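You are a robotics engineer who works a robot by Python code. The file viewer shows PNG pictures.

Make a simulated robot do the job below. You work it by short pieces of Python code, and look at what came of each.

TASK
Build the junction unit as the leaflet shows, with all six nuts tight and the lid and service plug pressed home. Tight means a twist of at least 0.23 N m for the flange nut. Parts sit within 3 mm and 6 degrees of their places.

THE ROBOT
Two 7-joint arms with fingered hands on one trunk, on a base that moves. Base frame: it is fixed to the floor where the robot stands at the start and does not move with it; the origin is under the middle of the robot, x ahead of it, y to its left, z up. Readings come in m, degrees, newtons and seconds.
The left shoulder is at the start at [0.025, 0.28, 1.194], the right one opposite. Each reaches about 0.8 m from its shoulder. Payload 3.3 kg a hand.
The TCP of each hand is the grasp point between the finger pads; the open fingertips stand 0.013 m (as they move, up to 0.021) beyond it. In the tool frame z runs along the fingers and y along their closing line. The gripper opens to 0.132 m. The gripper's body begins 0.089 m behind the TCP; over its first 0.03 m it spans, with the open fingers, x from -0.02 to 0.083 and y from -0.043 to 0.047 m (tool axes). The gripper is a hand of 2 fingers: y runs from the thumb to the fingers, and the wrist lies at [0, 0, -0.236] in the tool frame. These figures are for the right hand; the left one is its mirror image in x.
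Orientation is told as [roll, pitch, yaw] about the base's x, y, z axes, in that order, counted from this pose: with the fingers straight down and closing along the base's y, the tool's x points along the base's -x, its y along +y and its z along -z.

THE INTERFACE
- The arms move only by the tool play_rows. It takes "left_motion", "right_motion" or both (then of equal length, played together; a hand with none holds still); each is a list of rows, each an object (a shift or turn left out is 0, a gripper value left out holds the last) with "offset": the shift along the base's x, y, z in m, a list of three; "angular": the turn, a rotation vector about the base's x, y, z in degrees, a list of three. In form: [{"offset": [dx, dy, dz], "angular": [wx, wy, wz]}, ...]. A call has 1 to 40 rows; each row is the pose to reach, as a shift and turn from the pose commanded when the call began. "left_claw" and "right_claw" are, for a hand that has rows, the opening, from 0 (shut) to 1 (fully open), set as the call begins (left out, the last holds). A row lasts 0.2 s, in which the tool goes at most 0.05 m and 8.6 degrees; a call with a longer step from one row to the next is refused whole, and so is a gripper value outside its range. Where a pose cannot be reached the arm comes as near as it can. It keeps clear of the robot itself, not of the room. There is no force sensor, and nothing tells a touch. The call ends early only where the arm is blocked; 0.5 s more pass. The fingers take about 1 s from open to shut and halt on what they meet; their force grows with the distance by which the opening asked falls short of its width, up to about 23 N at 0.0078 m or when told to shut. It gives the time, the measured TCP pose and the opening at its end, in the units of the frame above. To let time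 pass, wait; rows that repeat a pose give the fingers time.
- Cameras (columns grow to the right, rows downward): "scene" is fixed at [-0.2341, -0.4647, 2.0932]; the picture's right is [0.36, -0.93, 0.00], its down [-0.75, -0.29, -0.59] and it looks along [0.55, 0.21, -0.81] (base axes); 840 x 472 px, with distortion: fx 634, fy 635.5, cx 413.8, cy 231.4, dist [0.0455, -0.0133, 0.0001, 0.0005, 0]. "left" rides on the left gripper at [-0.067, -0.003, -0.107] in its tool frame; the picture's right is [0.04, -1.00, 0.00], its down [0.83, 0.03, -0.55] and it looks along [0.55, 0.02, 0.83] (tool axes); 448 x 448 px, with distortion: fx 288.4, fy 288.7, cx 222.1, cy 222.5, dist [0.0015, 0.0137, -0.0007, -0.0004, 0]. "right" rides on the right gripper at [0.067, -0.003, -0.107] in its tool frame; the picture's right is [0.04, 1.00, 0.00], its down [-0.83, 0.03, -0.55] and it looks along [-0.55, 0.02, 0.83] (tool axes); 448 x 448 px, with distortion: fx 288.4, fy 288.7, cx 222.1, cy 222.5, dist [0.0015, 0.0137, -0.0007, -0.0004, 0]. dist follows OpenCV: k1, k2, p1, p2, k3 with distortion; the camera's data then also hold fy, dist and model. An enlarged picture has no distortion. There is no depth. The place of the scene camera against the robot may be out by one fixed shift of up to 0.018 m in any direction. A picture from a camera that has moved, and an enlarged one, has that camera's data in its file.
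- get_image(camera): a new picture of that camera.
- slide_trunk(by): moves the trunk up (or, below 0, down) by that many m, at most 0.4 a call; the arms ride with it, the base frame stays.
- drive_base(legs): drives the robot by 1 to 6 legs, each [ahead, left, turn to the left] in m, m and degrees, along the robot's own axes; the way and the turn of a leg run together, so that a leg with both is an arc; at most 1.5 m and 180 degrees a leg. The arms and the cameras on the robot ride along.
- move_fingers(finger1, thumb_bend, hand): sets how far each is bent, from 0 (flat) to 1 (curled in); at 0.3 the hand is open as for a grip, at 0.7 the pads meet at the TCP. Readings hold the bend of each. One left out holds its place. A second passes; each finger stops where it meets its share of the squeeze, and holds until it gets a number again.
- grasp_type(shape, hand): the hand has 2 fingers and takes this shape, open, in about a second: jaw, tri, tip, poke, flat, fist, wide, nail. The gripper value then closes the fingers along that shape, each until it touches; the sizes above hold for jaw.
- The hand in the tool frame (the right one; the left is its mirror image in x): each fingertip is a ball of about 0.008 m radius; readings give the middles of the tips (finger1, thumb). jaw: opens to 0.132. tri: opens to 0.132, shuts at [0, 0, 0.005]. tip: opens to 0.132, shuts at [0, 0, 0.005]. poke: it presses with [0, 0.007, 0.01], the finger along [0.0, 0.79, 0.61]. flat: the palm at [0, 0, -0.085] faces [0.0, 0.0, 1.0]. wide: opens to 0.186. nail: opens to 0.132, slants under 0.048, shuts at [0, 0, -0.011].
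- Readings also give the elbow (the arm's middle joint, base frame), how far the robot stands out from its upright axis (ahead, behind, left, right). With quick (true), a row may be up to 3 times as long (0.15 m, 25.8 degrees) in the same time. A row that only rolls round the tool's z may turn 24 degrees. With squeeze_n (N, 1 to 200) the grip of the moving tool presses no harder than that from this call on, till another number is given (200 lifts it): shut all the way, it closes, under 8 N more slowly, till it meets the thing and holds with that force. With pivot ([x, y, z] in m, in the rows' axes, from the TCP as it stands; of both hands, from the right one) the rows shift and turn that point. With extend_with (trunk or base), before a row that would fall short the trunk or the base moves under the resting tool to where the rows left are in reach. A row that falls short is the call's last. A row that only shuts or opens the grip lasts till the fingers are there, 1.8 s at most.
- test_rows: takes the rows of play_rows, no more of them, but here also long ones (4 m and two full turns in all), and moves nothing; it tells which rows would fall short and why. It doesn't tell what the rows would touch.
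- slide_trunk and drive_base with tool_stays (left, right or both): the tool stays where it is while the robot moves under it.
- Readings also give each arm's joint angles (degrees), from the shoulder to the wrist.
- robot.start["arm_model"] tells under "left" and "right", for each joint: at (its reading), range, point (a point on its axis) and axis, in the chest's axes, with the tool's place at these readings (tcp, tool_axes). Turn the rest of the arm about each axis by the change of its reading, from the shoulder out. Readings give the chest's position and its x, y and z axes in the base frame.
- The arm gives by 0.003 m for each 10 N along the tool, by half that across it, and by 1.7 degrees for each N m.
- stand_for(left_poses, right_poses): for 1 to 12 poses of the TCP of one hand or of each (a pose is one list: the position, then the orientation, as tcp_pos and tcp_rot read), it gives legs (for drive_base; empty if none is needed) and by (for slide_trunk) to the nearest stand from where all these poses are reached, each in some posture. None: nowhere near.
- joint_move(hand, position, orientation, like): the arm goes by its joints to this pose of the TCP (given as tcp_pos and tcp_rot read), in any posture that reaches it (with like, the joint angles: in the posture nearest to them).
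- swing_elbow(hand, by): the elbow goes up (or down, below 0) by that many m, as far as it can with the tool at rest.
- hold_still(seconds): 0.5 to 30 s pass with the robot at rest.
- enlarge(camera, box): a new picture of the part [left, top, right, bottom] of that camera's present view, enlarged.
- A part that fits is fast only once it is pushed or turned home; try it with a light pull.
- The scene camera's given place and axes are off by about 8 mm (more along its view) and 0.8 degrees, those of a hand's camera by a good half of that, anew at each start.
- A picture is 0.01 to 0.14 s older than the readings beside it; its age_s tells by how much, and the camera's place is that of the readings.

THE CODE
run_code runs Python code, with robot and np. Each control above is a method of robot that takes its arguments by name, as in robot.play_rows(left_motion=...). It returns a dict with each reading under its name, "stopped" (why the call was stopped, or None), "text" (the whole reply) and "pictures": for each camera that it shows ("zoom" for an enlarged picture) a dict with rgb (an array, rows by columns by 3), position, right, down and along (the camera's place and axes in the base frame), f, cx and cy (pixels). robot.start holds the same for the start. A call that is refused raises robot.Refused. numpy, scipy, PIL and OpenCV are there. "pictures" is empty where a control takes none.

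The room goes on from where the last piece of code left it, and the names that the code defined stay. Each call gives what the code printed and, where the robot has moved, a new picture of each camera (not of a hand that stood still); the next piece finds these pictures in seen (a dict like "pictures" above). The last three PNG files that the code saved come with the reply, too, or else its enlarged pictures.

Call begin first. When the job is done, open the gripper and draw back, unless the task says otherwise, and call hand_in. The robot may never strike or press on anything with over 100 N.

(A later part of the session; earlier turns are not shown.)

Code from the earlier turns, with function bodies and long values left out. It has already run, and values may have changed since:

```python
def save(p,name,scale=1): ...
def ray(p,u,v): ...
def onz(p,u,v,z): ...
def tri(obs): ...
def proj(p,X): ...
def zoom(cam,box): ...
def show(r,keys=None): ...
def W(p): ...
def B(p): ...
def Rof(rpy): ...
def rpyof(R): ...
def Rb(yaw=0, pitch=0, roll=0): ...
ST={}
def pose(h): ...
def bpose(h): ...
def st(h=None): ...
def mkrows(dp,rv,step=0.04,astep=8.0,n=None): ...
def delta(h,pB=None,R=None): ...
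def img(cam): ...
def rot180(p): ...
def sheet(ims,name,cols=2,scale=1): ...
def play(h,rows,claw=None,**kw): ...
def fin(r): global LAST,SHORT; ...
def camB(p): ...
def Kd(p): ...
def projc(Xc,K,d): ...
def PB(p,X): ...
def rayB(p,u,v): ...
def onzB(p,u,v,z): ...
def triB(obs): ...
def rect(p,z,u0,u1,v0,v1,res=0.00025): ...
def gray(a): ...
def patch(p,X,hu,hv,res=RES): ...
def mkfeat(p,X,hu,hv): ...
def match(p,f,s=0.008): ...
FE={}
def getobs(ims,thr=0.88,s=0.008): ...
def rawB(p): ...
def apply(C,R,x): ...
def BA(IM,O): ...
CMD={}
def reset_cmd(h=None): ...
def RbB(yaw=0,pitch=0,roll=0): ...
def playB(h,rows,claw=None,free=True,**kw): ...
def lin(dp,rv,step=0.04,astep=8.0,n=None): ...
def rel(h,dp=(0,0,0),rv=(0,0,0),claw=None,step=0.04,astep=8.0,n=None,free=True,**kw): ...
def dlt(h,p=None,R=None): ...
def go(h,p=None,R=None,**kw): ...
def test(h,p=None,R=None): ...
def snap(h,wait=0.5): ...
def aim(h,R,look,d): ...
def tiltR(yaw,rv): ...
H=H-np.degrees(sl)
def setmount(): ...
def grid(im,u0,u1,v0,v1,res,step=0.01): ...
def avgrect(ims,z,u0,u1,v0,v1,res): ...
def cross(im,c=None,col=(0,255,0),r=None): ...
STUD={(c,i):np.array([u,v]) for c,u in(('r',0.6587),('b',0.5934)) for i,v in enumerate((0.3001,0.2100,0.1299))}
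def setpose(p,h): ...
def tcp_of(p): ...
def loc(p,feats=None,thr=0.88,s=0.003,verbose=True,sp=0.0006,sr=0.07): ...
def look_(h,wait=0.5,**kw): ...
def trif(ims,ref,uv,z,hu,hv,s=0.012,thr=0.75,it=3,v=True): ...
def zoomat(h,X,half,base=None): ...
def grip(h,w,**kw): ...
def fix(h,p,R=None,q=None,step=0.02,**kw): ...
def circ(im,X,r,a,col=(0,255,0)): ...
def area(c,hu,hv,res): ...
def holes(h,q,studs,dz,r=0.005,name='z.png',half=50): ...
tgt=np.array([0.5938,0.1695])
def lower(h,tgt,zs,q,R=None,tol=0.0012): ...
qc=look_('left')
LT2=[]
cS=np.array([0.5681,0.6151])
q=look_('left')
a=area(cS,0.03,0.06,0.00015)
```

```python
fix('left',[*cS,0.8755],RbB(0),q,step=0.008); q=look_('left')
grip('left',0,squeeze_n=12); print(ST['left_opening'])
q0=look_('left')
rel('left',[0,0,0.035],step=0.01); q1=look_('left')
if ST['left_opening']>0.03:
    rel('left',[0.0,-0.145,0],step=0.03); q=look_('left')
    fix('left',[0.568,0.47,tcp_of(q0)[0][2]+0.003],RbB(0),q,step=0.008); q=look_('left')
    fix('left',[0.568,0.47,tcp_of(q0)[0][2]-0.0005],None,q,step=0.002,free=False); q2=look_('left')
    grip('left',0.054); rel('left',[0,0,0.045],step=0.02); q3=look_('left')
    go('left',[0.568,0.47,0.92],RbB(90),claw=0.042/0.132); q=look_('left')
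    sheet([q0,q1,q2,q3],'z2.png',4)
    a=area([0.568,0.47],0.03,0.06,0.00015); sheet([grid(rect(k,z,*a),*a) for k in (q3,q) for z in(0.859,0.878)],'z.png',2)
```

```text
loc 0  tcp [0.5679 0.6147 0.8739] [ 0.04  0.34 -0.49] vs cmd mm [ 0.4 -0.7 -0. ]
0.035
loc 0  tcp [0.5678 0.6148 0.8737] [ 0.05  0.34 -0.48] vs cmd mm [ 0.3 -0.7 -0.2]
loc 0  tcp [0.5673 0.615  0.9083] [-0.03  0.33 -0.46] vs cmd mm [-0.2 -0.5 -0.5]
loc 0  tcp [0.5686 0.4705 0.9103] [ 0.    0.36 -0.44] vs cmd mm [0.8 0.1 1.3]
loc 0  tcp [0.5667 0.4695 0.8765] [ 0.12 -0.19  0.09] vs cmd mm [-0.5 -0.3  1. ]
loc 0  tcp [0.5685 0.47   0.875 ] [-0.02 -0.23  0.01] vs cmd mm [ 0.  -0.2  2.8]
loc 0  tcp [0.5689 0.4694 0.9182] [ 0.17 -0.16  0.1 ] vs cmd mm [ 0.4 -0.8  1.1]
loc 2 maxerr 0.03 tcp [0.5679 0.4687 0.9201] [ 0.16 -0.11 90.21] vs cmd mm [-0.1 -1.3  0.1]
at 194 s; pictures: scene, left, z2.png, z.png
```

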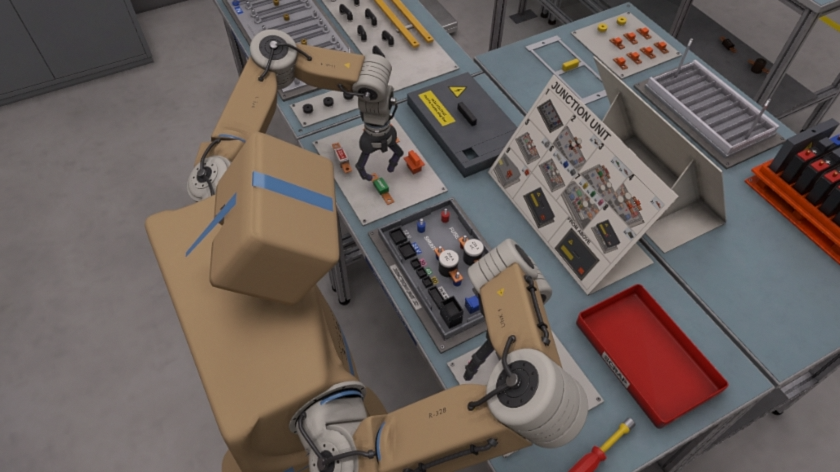

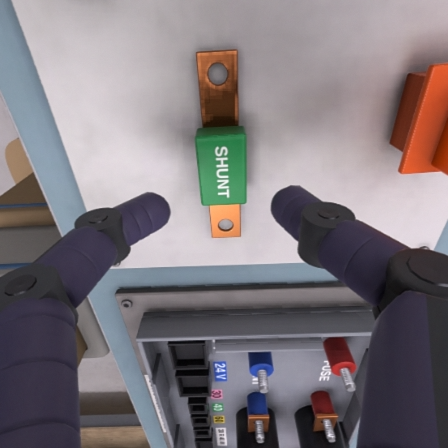

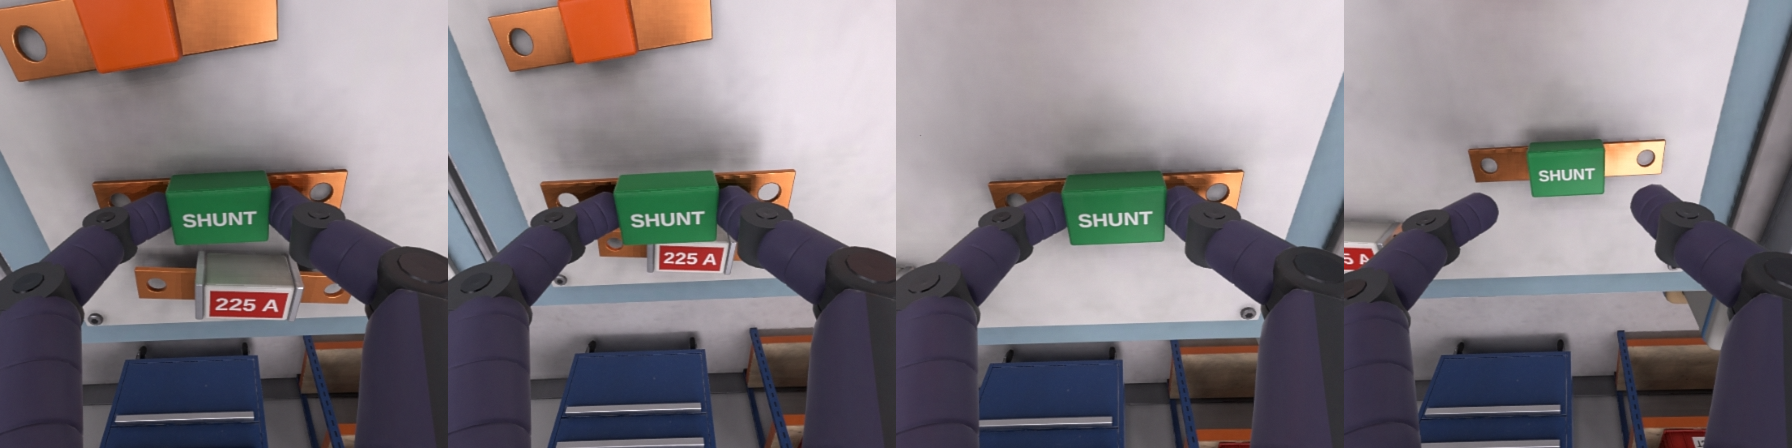

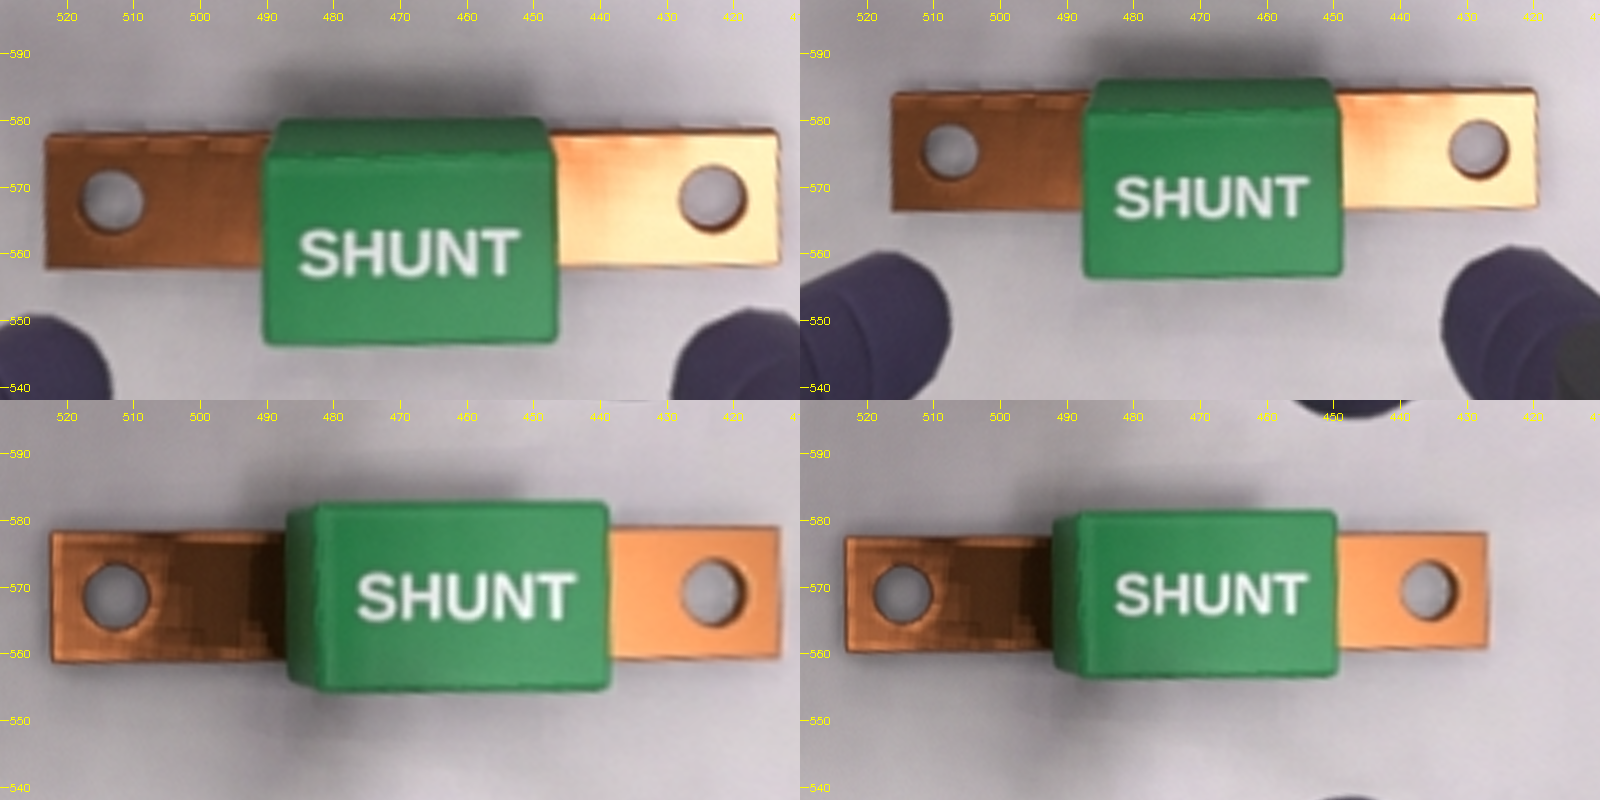

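```python
def pick(h,c,z,R,w,sq=15,hover=0.02,lift=0.07,zt=None):
    t=CMD[h]['p']
    if np.linalg.norm(t[:2]-c)>0.01: go(h,[*c,zt or max(t[2],z+0.05)],R,claw=w/0.132)
    fix(h,[*c,z+hover],R,None,claw=w/0.132); q=look_(h)
    fix(h,[*c,z+0.001],R,q,step=0.008); q=look_(h)
    e=np.r_[c,z]-tcp_of(q)[0]
    rel(h,e*np.array([0.7,0.7,0.8])); qa=look_(h,verbose=False)
    grip(h,0,squeeze_n=sq); q0=look_(h); print('opening',ST[h+'_opening'])
    rel(h,[0,0,0.016],step=0.008); rel(h,[0,0,lift-0.016],step=0.02); q1=look_(h,verbose=False); print('opening',ST[h+'_opening'])
    sheet([qa,q0,q1],'pick.png',3)
    return q0,q1
q0,q1=pick('left',np.array([0.5686,0.4680]),0.874,RbB(90.35),0.042)
tg=np.array([0.5934,0.255])
go('left',[*tg,0.95],RbB(90),step=0.03)
q=look_('left'); fix('left',[*tg,0.930],RbB(90),q,step=0.01)
q=look_('left'); holes('left',q,[STUD['b',0],STUD['b',1]],0.015)
```

```text
loc 2 maxerr 0.05 tcp [0.5681 0.4671 0.8921] [-0.14  0.19 90.22] vs cmd mm [-0.1 -1.2 -1.5]
loc 1 maxerr 0.01 tcp [0.5701 0.4666 0.8761] [-0.14  0.17 90.03] vs cmd mm [ 1.4 -2.5 -0.5]
loc 1 maxerr 0.01 tcp [0.5672 0.4689 0.8756] [-0.21  0.14 90.18] vs cmd mm [-0.4 -1.2  0.7]
opening 0.0208
opening 0.0208
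loc 7 maxerr 0.09 tcp [0.5935 0.2538 0.9505] [-0.05 -0.01 90.25] vs cmd mm [ 0.  -1.2  0.5]
loc 8 maxerr 0.06 tcp [0.5936 0.2553 0.9296] [ 0.02  0.   89.73] vs cmd mm [ 0.2 -0.9  0.1]
at 206 s; pictures: scene, left, pick.png, z.png
```

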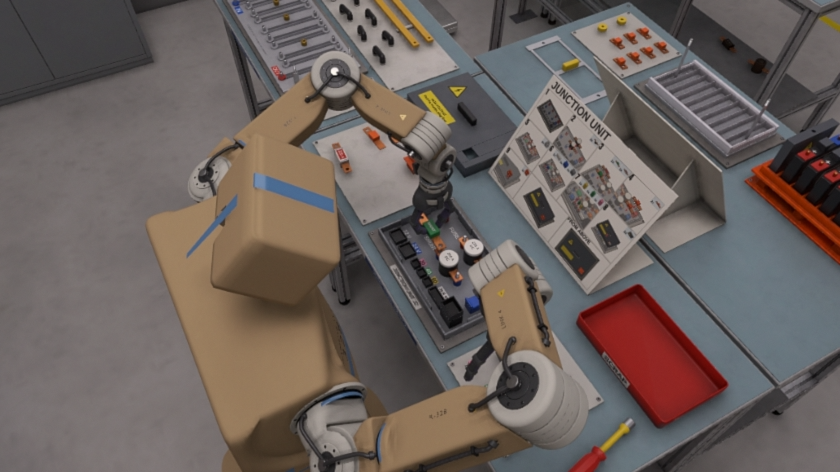

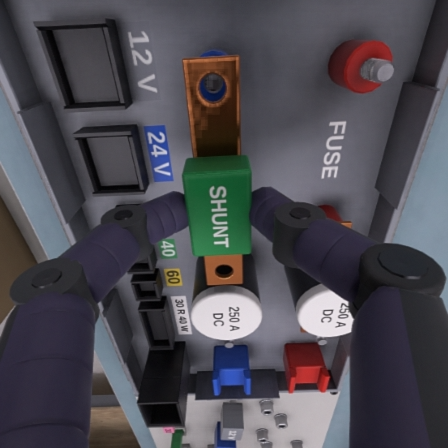

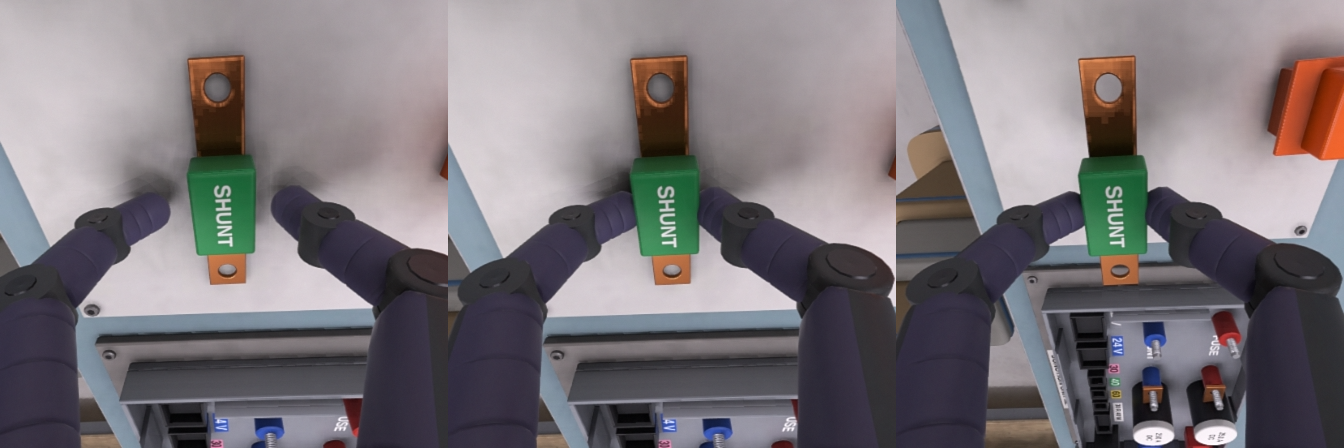

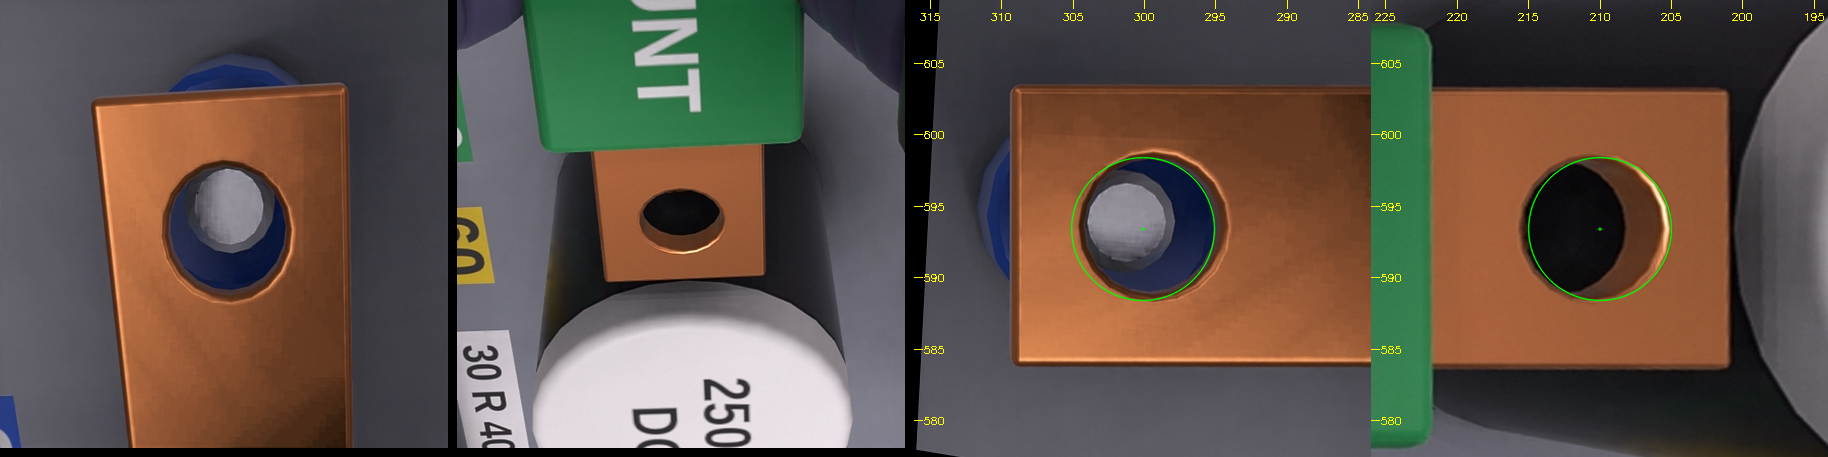

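```python
tgt=np.array([0.5935,0.2564])
q=lower('left',tgt,[0.926,0.917],q)
holes('left',q,[STUD['b',0],STUD['b',1]],0.0165)
```

```text
loc 8 maxerr 0.07 tcp [0.593  0.2565 0.9262] [-0.    0.05 89.74] vs cmd mm [-0.3 -0.8  0.3]
loc 8 maxerr 0.10 tcp [0.5937 0.2569 0.9174] [ 0.07 -0.   89.73] vs cmd mm [-0.1 -0.3  0.7]
at 209 s; pictures: scene, left, z.png
```

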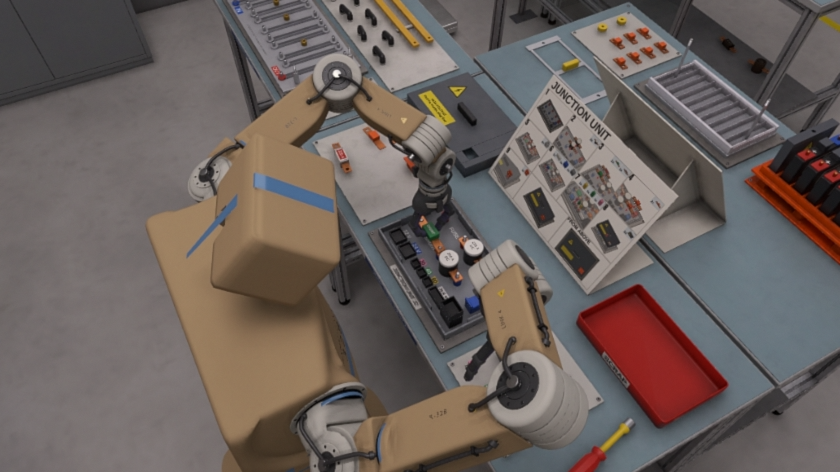

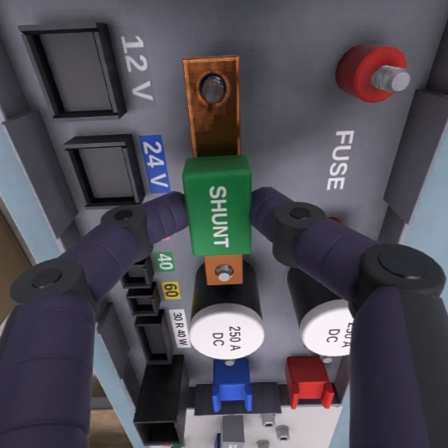

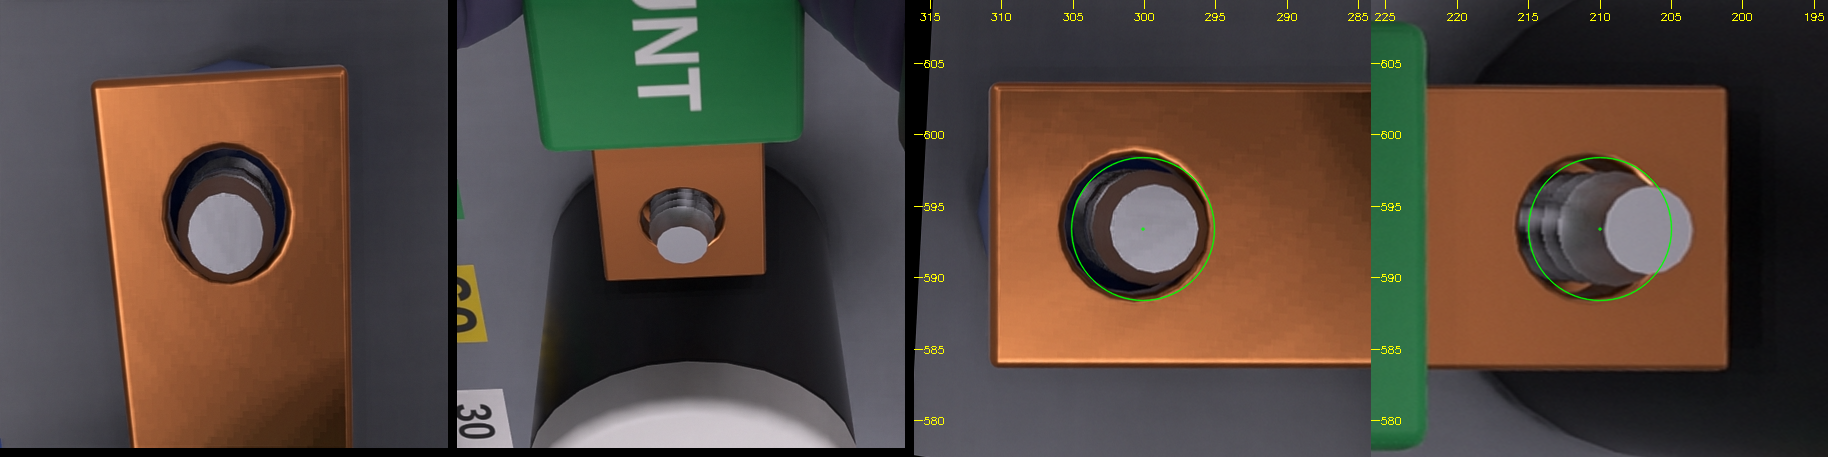

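```python
q=lower('left',tgt,[0.911],q)
for k in range(2): rel('left',[0,0,-0.0017],free=False); q=look_('left')
grip('left',0.036); rel('left',[0,0,0.05],step=0.015); qc=look_('left')
cF=np.array([0.5216,0.6041])
q0,q1=pick('left',cF,0.8812,RbB(90-5.85),0.042,zt=0.96)
sheet([qc,q0,q1],'pick.png',3)
tg=np.array([0.6587,0.255])
go('left',[*tg,0.955],RbB(90),step=0.03)
q=look_('left'); fix('left',[*tg,0.930],RbB(90),q,step=0.01)
q=look_('left'); holes('left',q,[STUD['r',0],STUD['r',1]],0.013)
```

```text
loc 8 maxerr 0.10 tcp [0.5936 0.2556 0.9101] [ 0.03  0.02 89.73] vs cmd mm [ 0.  -1.1 -0.2]
loc 8 maxerr 0.07 tcp [0.5937 0.2566 0.9083] [ 0.07  0.01 89.72] vs cmd mm [ 0.1 -0.1 -0.3]
loc 8 maxerr 0.08 tcp [0.5937 0.2562 0.908 ] [ 0.02 -0.01 89.74] vs cmd mm [ 0.1 -0.5  1. ]
loc 7 maxerr 0.04 tcp [0.5933 0.2554 0.957 ] [ 0.11 -0.03 89.72] vs cmd mm [-0.3 -1.3 -0. ]
loc 0  tcp [0.5209 0.6058 0.8986] [ 0.19  0.3  84.18] vs cmd mm [-0.8  0.8 -1.1]
loc 0  tcp [0.5209 0.6029 0.8827] [-0.07 -0.15 84.22] vs cmd mm [-1.5 -0.5 -0.6]
loc 0  tcp [0.5234 0.6041 0.883 ] [ 0.02 -0.06 84.21] vs cmd mm [ 0.5 -0.1  0.9]
opening 0.0197
opening 0.0197
loc 2 maxerr 0.06 tcp [0.659  0.2562 0.9548] [ 0.13  0.12 89.81] vs cmd mm [ 0.3  1.2 -0.1]
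loc 0  tcp [0.6588 0.2539 0.9296] [-0.09 -0.43 90.33] vs cmd mm [ 0.4  0.1 -0.4]
at 232 s; pictures: scene, left, pick.png, z.png
```

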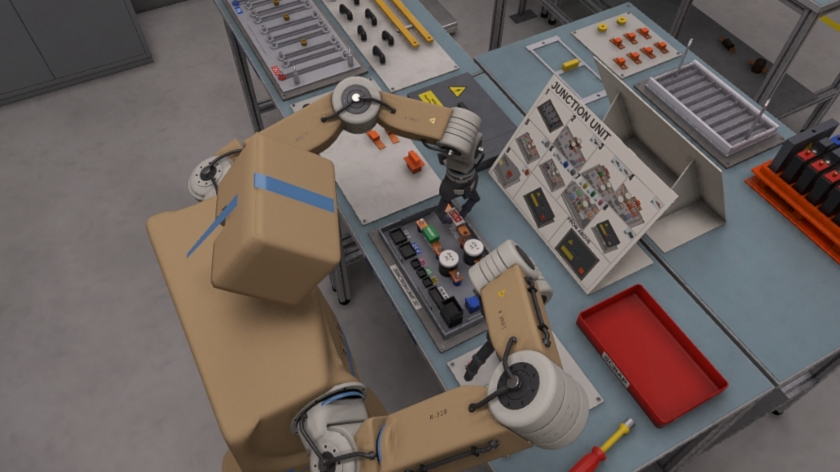

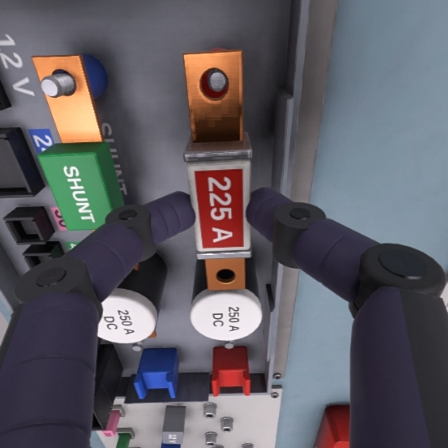

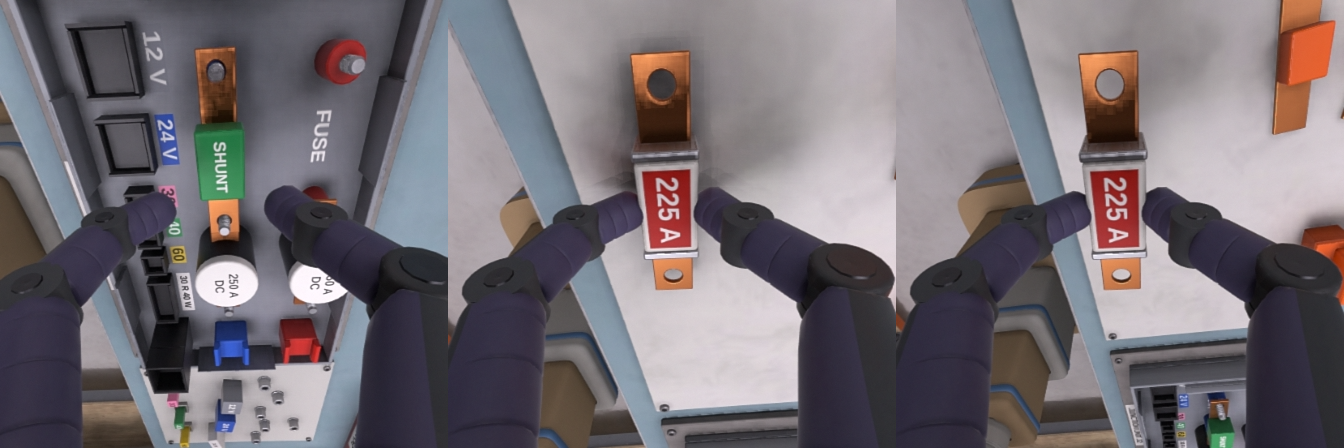

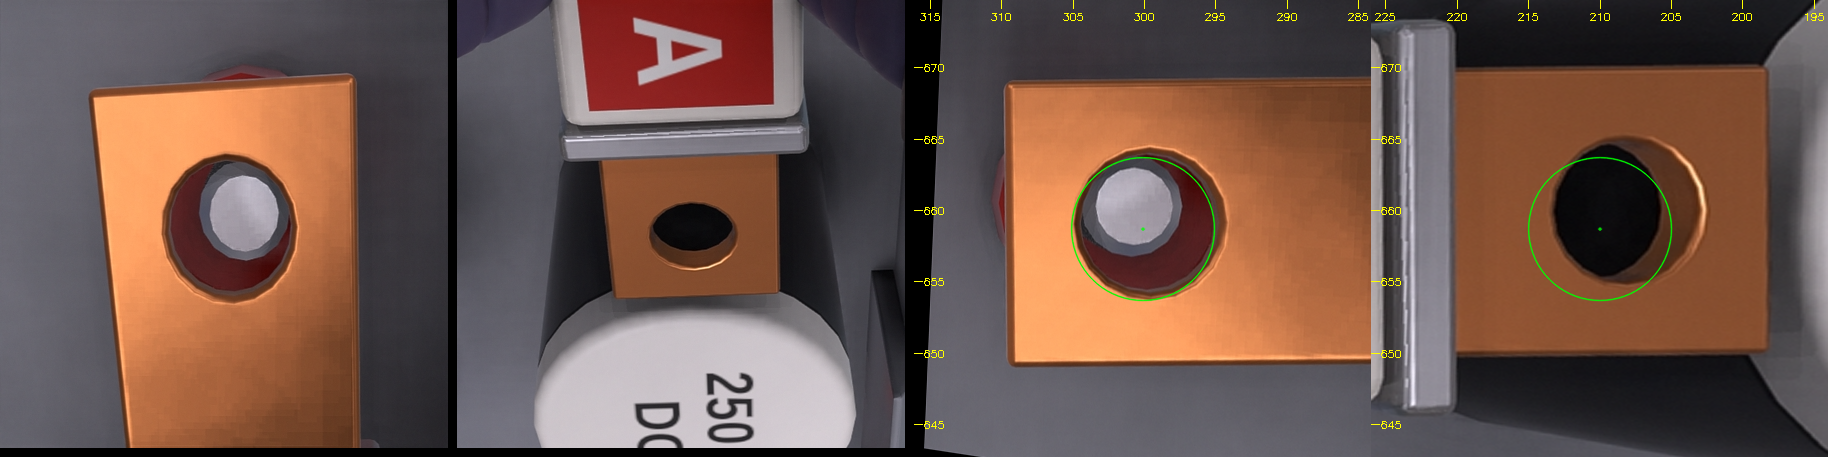

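```python
LOG=[]
def look_(h,wait=0.5,**kw):
    q=loc(snap(h,wait),**kw); LOG.append(q); return q
V=[]
for p,R in [([0.63,0.25,0.975],RbB(90)),([0.57,0.22,0.975],RbB(90)),([0.60,0.19,0.985],RbB(120)),([0.62,0.20,0.985],RbB(60))]:
    go('left',p,R,step=0.03); V.append(look_('left'))
def addfeat(name,ims,ref,X0,hu,hv,**kw):
    uv=PB(ref,X0); Y=trif(ims,ref,uv,X0[2],hu,hv,s=0.005,thr=0.85,**kw); FE[name]=mkfeat(ref,onzB(ref,*uv,Y[2]),hu,hv)
VV=V+[qc]
addfeat('cb',VV,V[2],[0.5934,0.170,0.9145],0.011,0.013)
addfeat('cr',VV,V[3],[0.6587,0.170,0.9145],0.011,0.013)
addfeat('shl',VV,qc,[0.5934,0.255,0.911],0.006,0.016)
sheet(V,'cal.png',4); sheet([FE[k]['T'] for k in('cb','cr','shl')],'z.png',3,2)
```

```text
loc 6 maxerr 0.10 tcp [0.6303 0.2522 0.9753] [-0.12  0.04 89.79] vs cmd mm [0.2 2.1 0.3]
loc 2 maxerr 0.02 tcp [0.5713 0.2219 0.9752] [-0.04 -0.03 89.79] vs cmd mm [1.2 1.7 0.1]
loc 6 maxerr 0.09 tcp [0.6001 0.1899 0.9853] [  0.18  -0.02 119.99] vs cmd mm [ 0.1 -0.1  0.3]
loc 4 maxerr 0.06 tcp [0.6195 0.2003 0.9857] [-0.13  0.03 59.96] vs cmd mm [-0.4  0.3  0.7]
no match
no match
[0.5934 0.2546 0.91  ] [0.02, 0.08, 0.05, 0.04]
at 239 s; pictures: scene, left, cal.png, z.png
```

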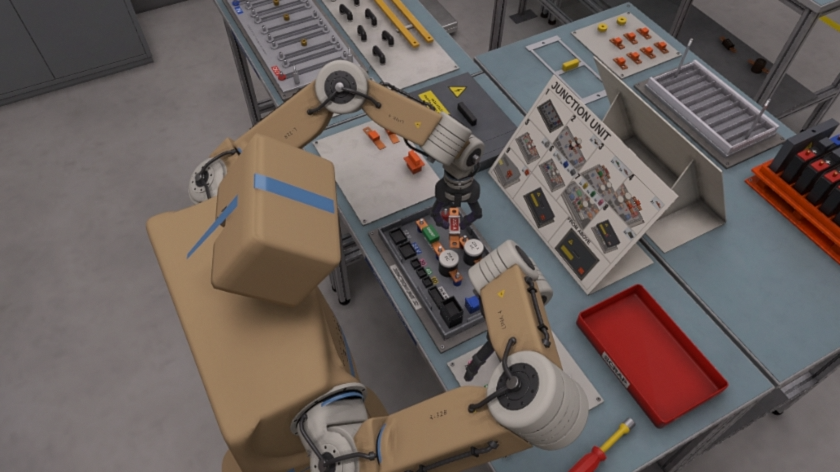

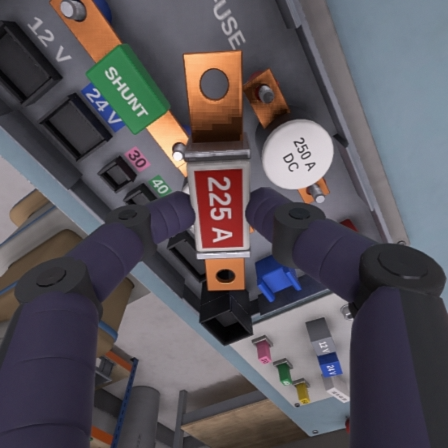

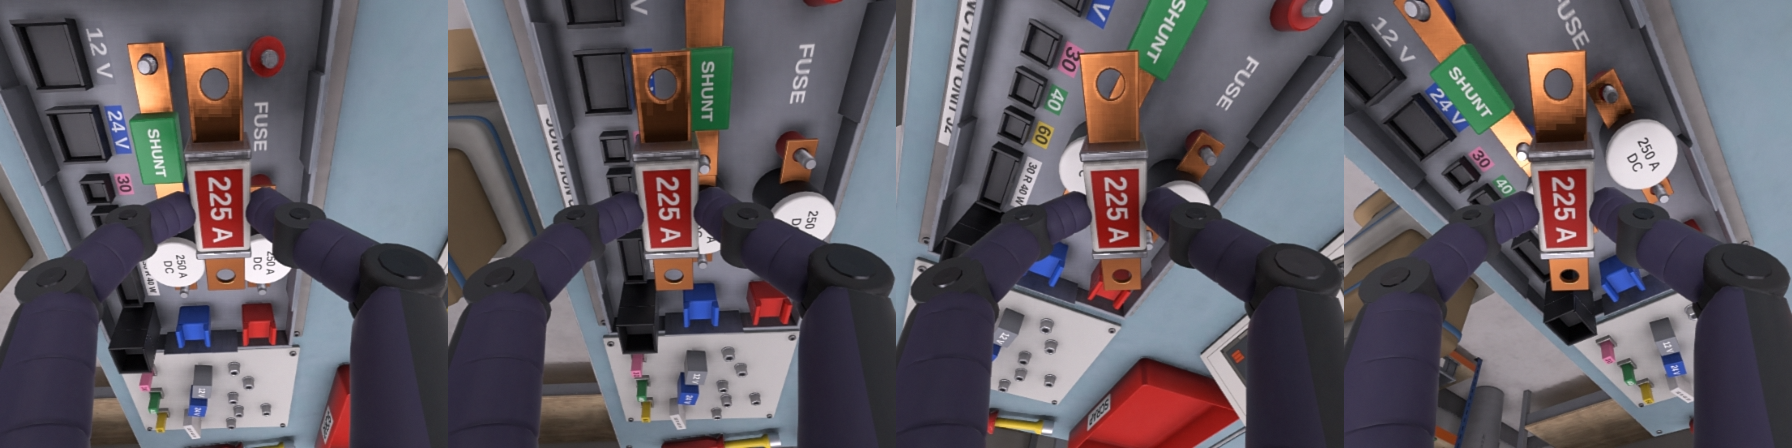

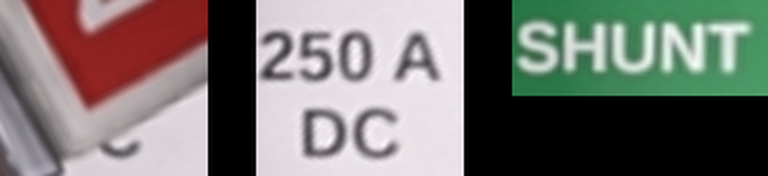

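```python
del FE['cb']
addfeat('cb',[V[0],qc],qc,[0.5934,0.170,0.9145],0.010,0.013)
print(FE['cb']['X'],FE['cr']['X'])
go('left',[*tg,0.95],RbB(89.7),step=0.03)
q=look_('left'); fix('left',[*tg,0.926],RbB(89.7),q,step=0.008)
q=look_('left'); print(q['used']); holes('left',q,[STUD['r',0],STUD['r',1]],0.0115)
```

```text
[0.5934 0.17   0.9145] [0.02, 0.02]
[0.5934 0.17   0.9145] [0.6587 0.17   0.9145]
loc 3 maxerr 0.05 tcp [0.6595 0.254  0.9497] [-0.11  0.03 89.6 ] vs cmd mm [ 0.7 -1.  -0.3]
loc 3 maxerr 0.07 tcp [0.6574 0.255  0.9269] [-0.12  0.08 89.56] vs cmd mm [-0.6 -0.9  0.6]
['cr', 'shl', 'cb']
at 243 s; pictures: scene, left, z.png
```

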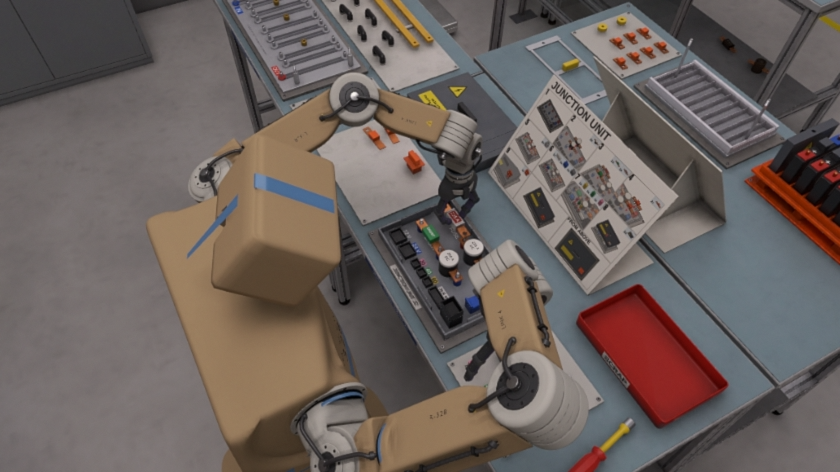

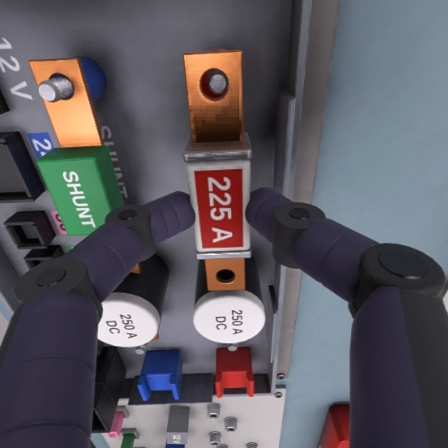

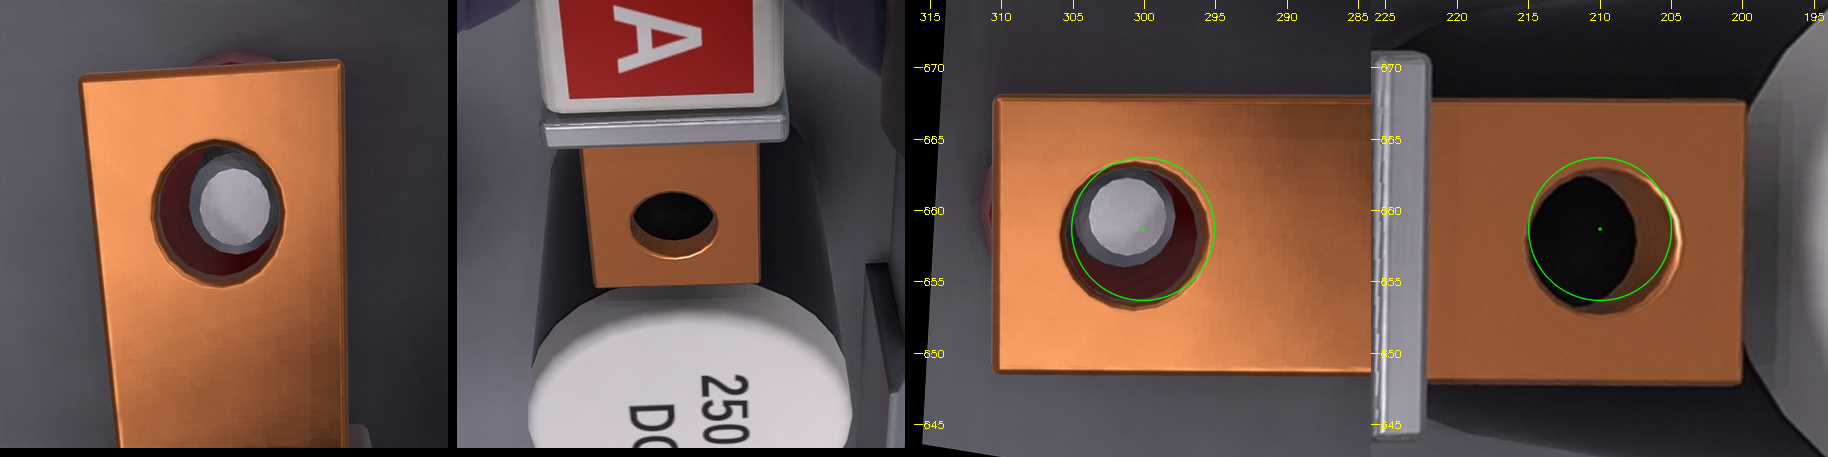

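```python
tgt=np.array([0.6584,0.2547])
q=lower('left',tgt,[0.921,0.912],q)
holes('left',q,[STUD['r',0],STUD['r',1]],0.0112)
```

```text
loc 2 maxerr 0.02 tcp [0.6585 0.2545 0.9205] [-0.17  0.17 89.62] vs cmd mm [-0.5 -1.1  0.1]
loc 1 maxerr 0.01 tcp [0.6579 0.255  0.912 ] [-0.14  0.1  89.58] vs cmd mm [-1.1 -0.8  0.1]
at 245 s; pictures: scene, left, z.png
```

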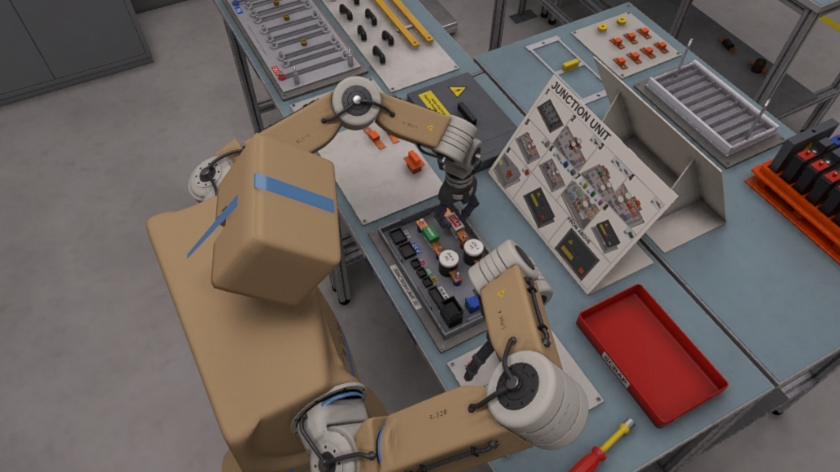

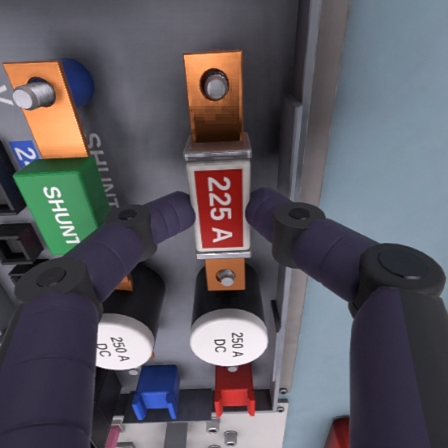

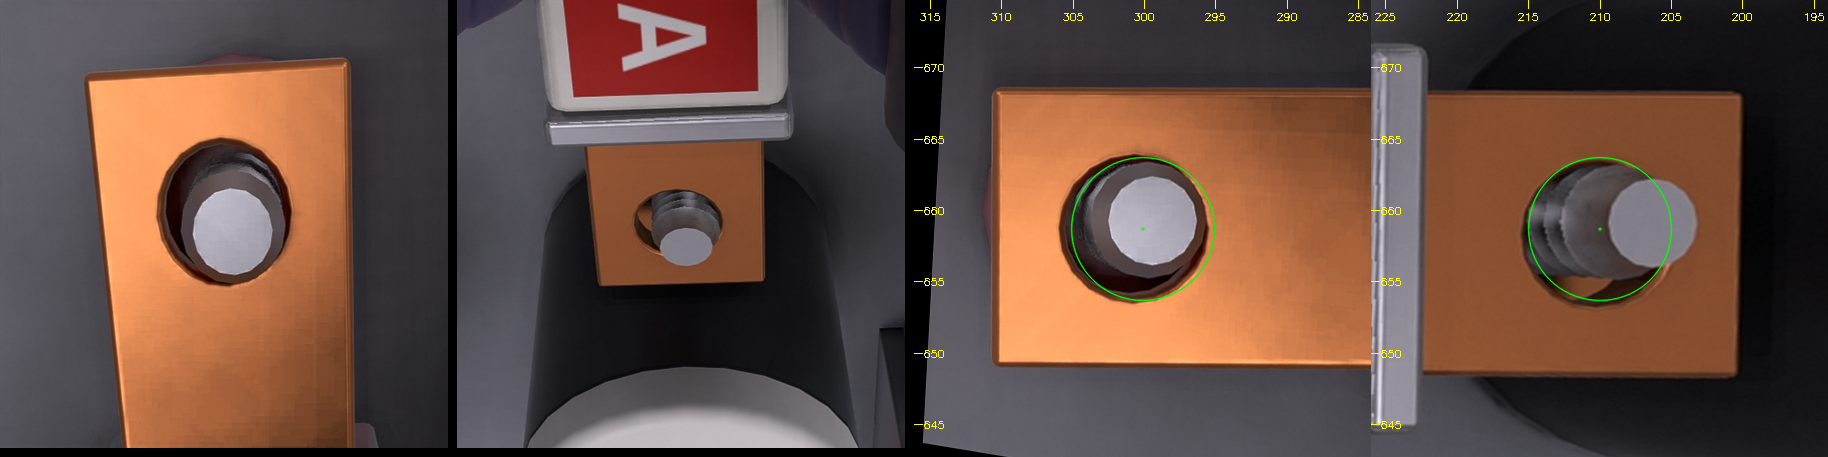

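```python
rel('left',[0.0007,0,-0.006],step=0.003,free=False); q=look_('left')
for k in range(2): rel('left',[0,0,-0.0017],free=False); q=look_('left')
qa=q
grip('left',0.031); qb=look_('left'); rel('left',[0,0,0.06],step=0.012); qc=look_('left')
V=[qc]
for p,R in [([0.60,0.22,0.975],RbB(90)),([0.57,0.20,0.975],RbB(170)),([0.62,0.20,0.975],RbB(20))]:
    go('left',p,R,claw=1); V.append(look_('left'))
sheet([qa,qb]+V,'cal.png',3)
for n,X,hu,hv,rf in (('cb',[0.5934,0.170,0.9145],0.010,0.013,1),('cr',[0.6587,0.170,0.9145],0.010,0.013,3),('shl',[0.5934,0.255,0.910],0.006,0.016,1),('ful',[0.6587,0.255,0.905],0.008,0.018,1)):
    addfeat(n,V,V[rf],X,hu,hv)
```

```text
loc 0  tcp [0.6588 0.2558 0.9052] [-0.17  0.04 89.61] vs cmd mm [-0.8  0.  -0.7]
loc 1 maxerr 0.00 tcp [0.6589 0.2549 0.904 ] [-0.1   0.07 89.59] vs cmd mm [-0.7 -0.8 -0.2]
loc 1 maxerr 0.01 tcp [0.6586 0.2546 0.9034] [-0.18  0.1  89.67] vs cmd mm [-1.1 -1.1  0.8]
loc 1 maxerr 0.00 tcp [0.6585 0.2549 0.9031] [-0.07  0.04 89.58] vs cmd mm [-1.1 -0.8  0.6]
loc 5 maxerr 0.11 tcp [0.66   0.2547 0.9641] [ 0.32 -0.17 89.6 ] vs cmd mm [ 0.3 -0.9  1.6]
loc 9 maxerr 0.07 tcp [0.5997 0.2202 0.9749] [-0.08 -0.   90.19] vs cmd mm [-0.3  0.2 -0.1]
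loc 10 maxerr 0.16 tcp [0.5679 0.1997 0.9752] [ -0.27  -0.24 169.95] vs cmd mm [-1.9 -0.2  0.2]
loc 6 maxerr 0.07 tcp [0.6194 0.1994 0.9752] [ 0.08  0.32 20.09] vs cmd mm [-0.5 -0.6  0.1]
[0.5934 0.17   0.9145] [0.02, 0.05, 0.02, 0.03]
[0.6587 0.17   0.9145] [0.02, 0.01, 0.04, 0.02]
[0.5934 0.255  0.91  ] [0.01, 0.01, 0.03, 0.03]
[0.6592 0.2547 0.9033] [0.06, 0.04, 0.05, 0.1]
at 261 s; pictures: scene, left, cal.png
```

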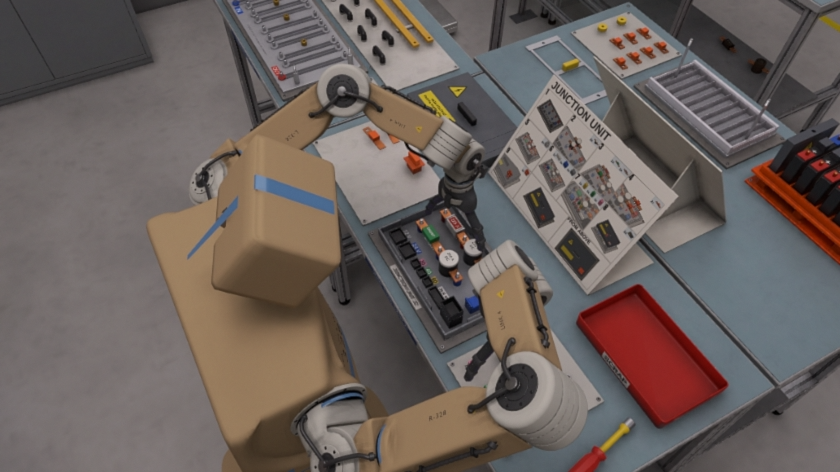

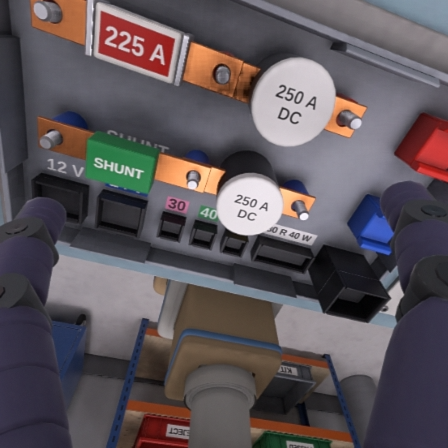

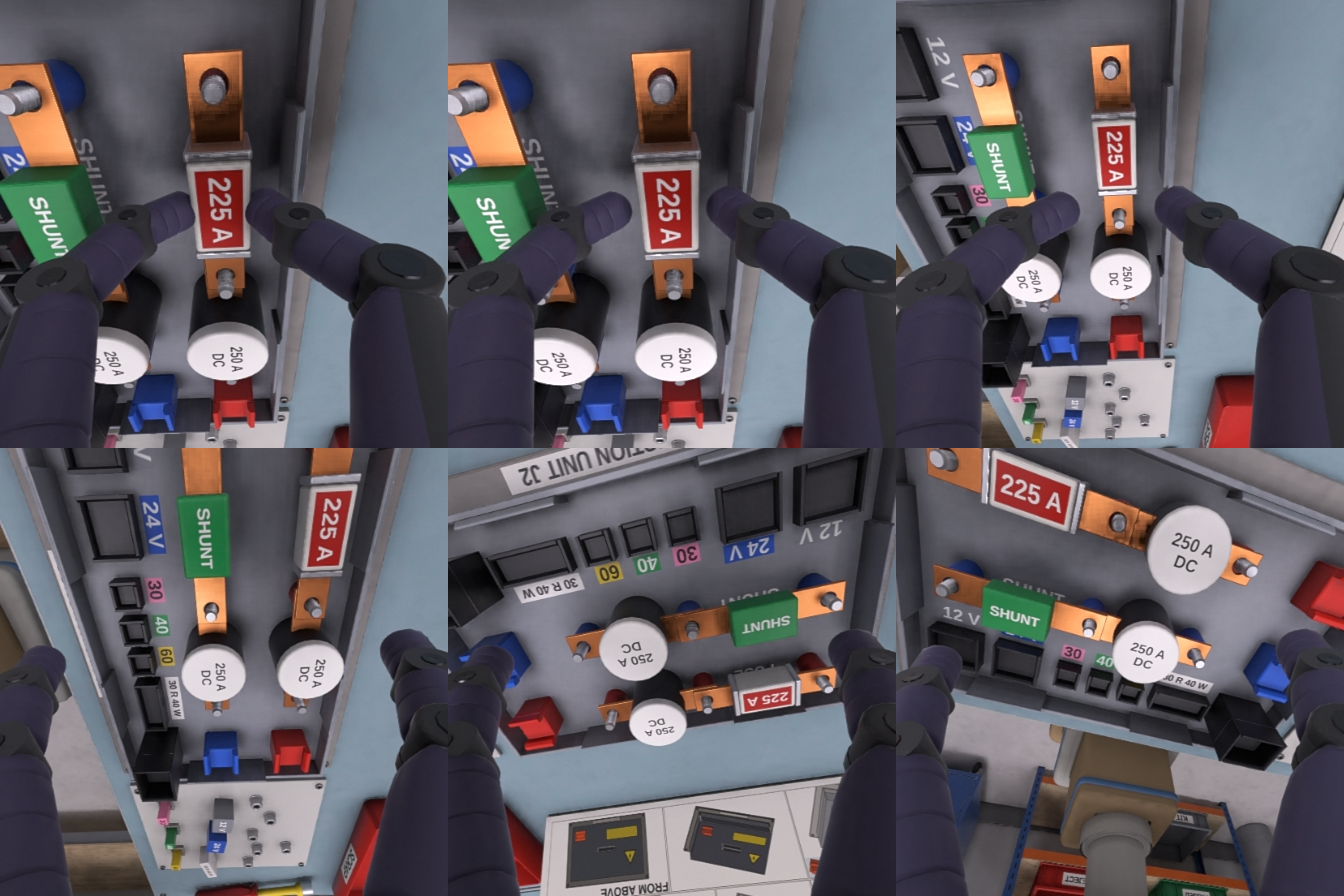

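```python
go('left',[0.56,0.42,1.0],RbB(90))
def drive(du=0,dv=0,turn=None,**kw):
    hd=ST['robot x, y, heading'][2]
    r=fin(robot.drive_base(legs=[[float(du),float(dv),float(H-hd if turn is None else turn)]],**kw)); reset_cmd()
    x,y,hd=ST['robot x, y, heading']; print('base',B([x,y,0])[:2],round(hd-H,1))
drive(0,0.15)
LT3=[]
for p,R in [([0.655,0.64,0.95],RbB(90)),([0.62,0.64,0.95],RbB(170)),([0.68,0.64,0.95],RbB(10))]:
    t=test('left',p,R)
    if 'every' not in t: print(p,t[:200]); continue
    go('left',p,R,claw=1); LT3.append(look_('left',verbose=False))
a=(0.61,0.70,0.58,0.70,0.0002)
sheet([grid(rect(k,z,*a),*a) for z in (0.859,0.875) for k in LT3],'cal2.png',len(LT3))
```

```text
base [0.1638 0.2128] 0.2
at 277 s; pictures: scene, right, left, cal2.png
```

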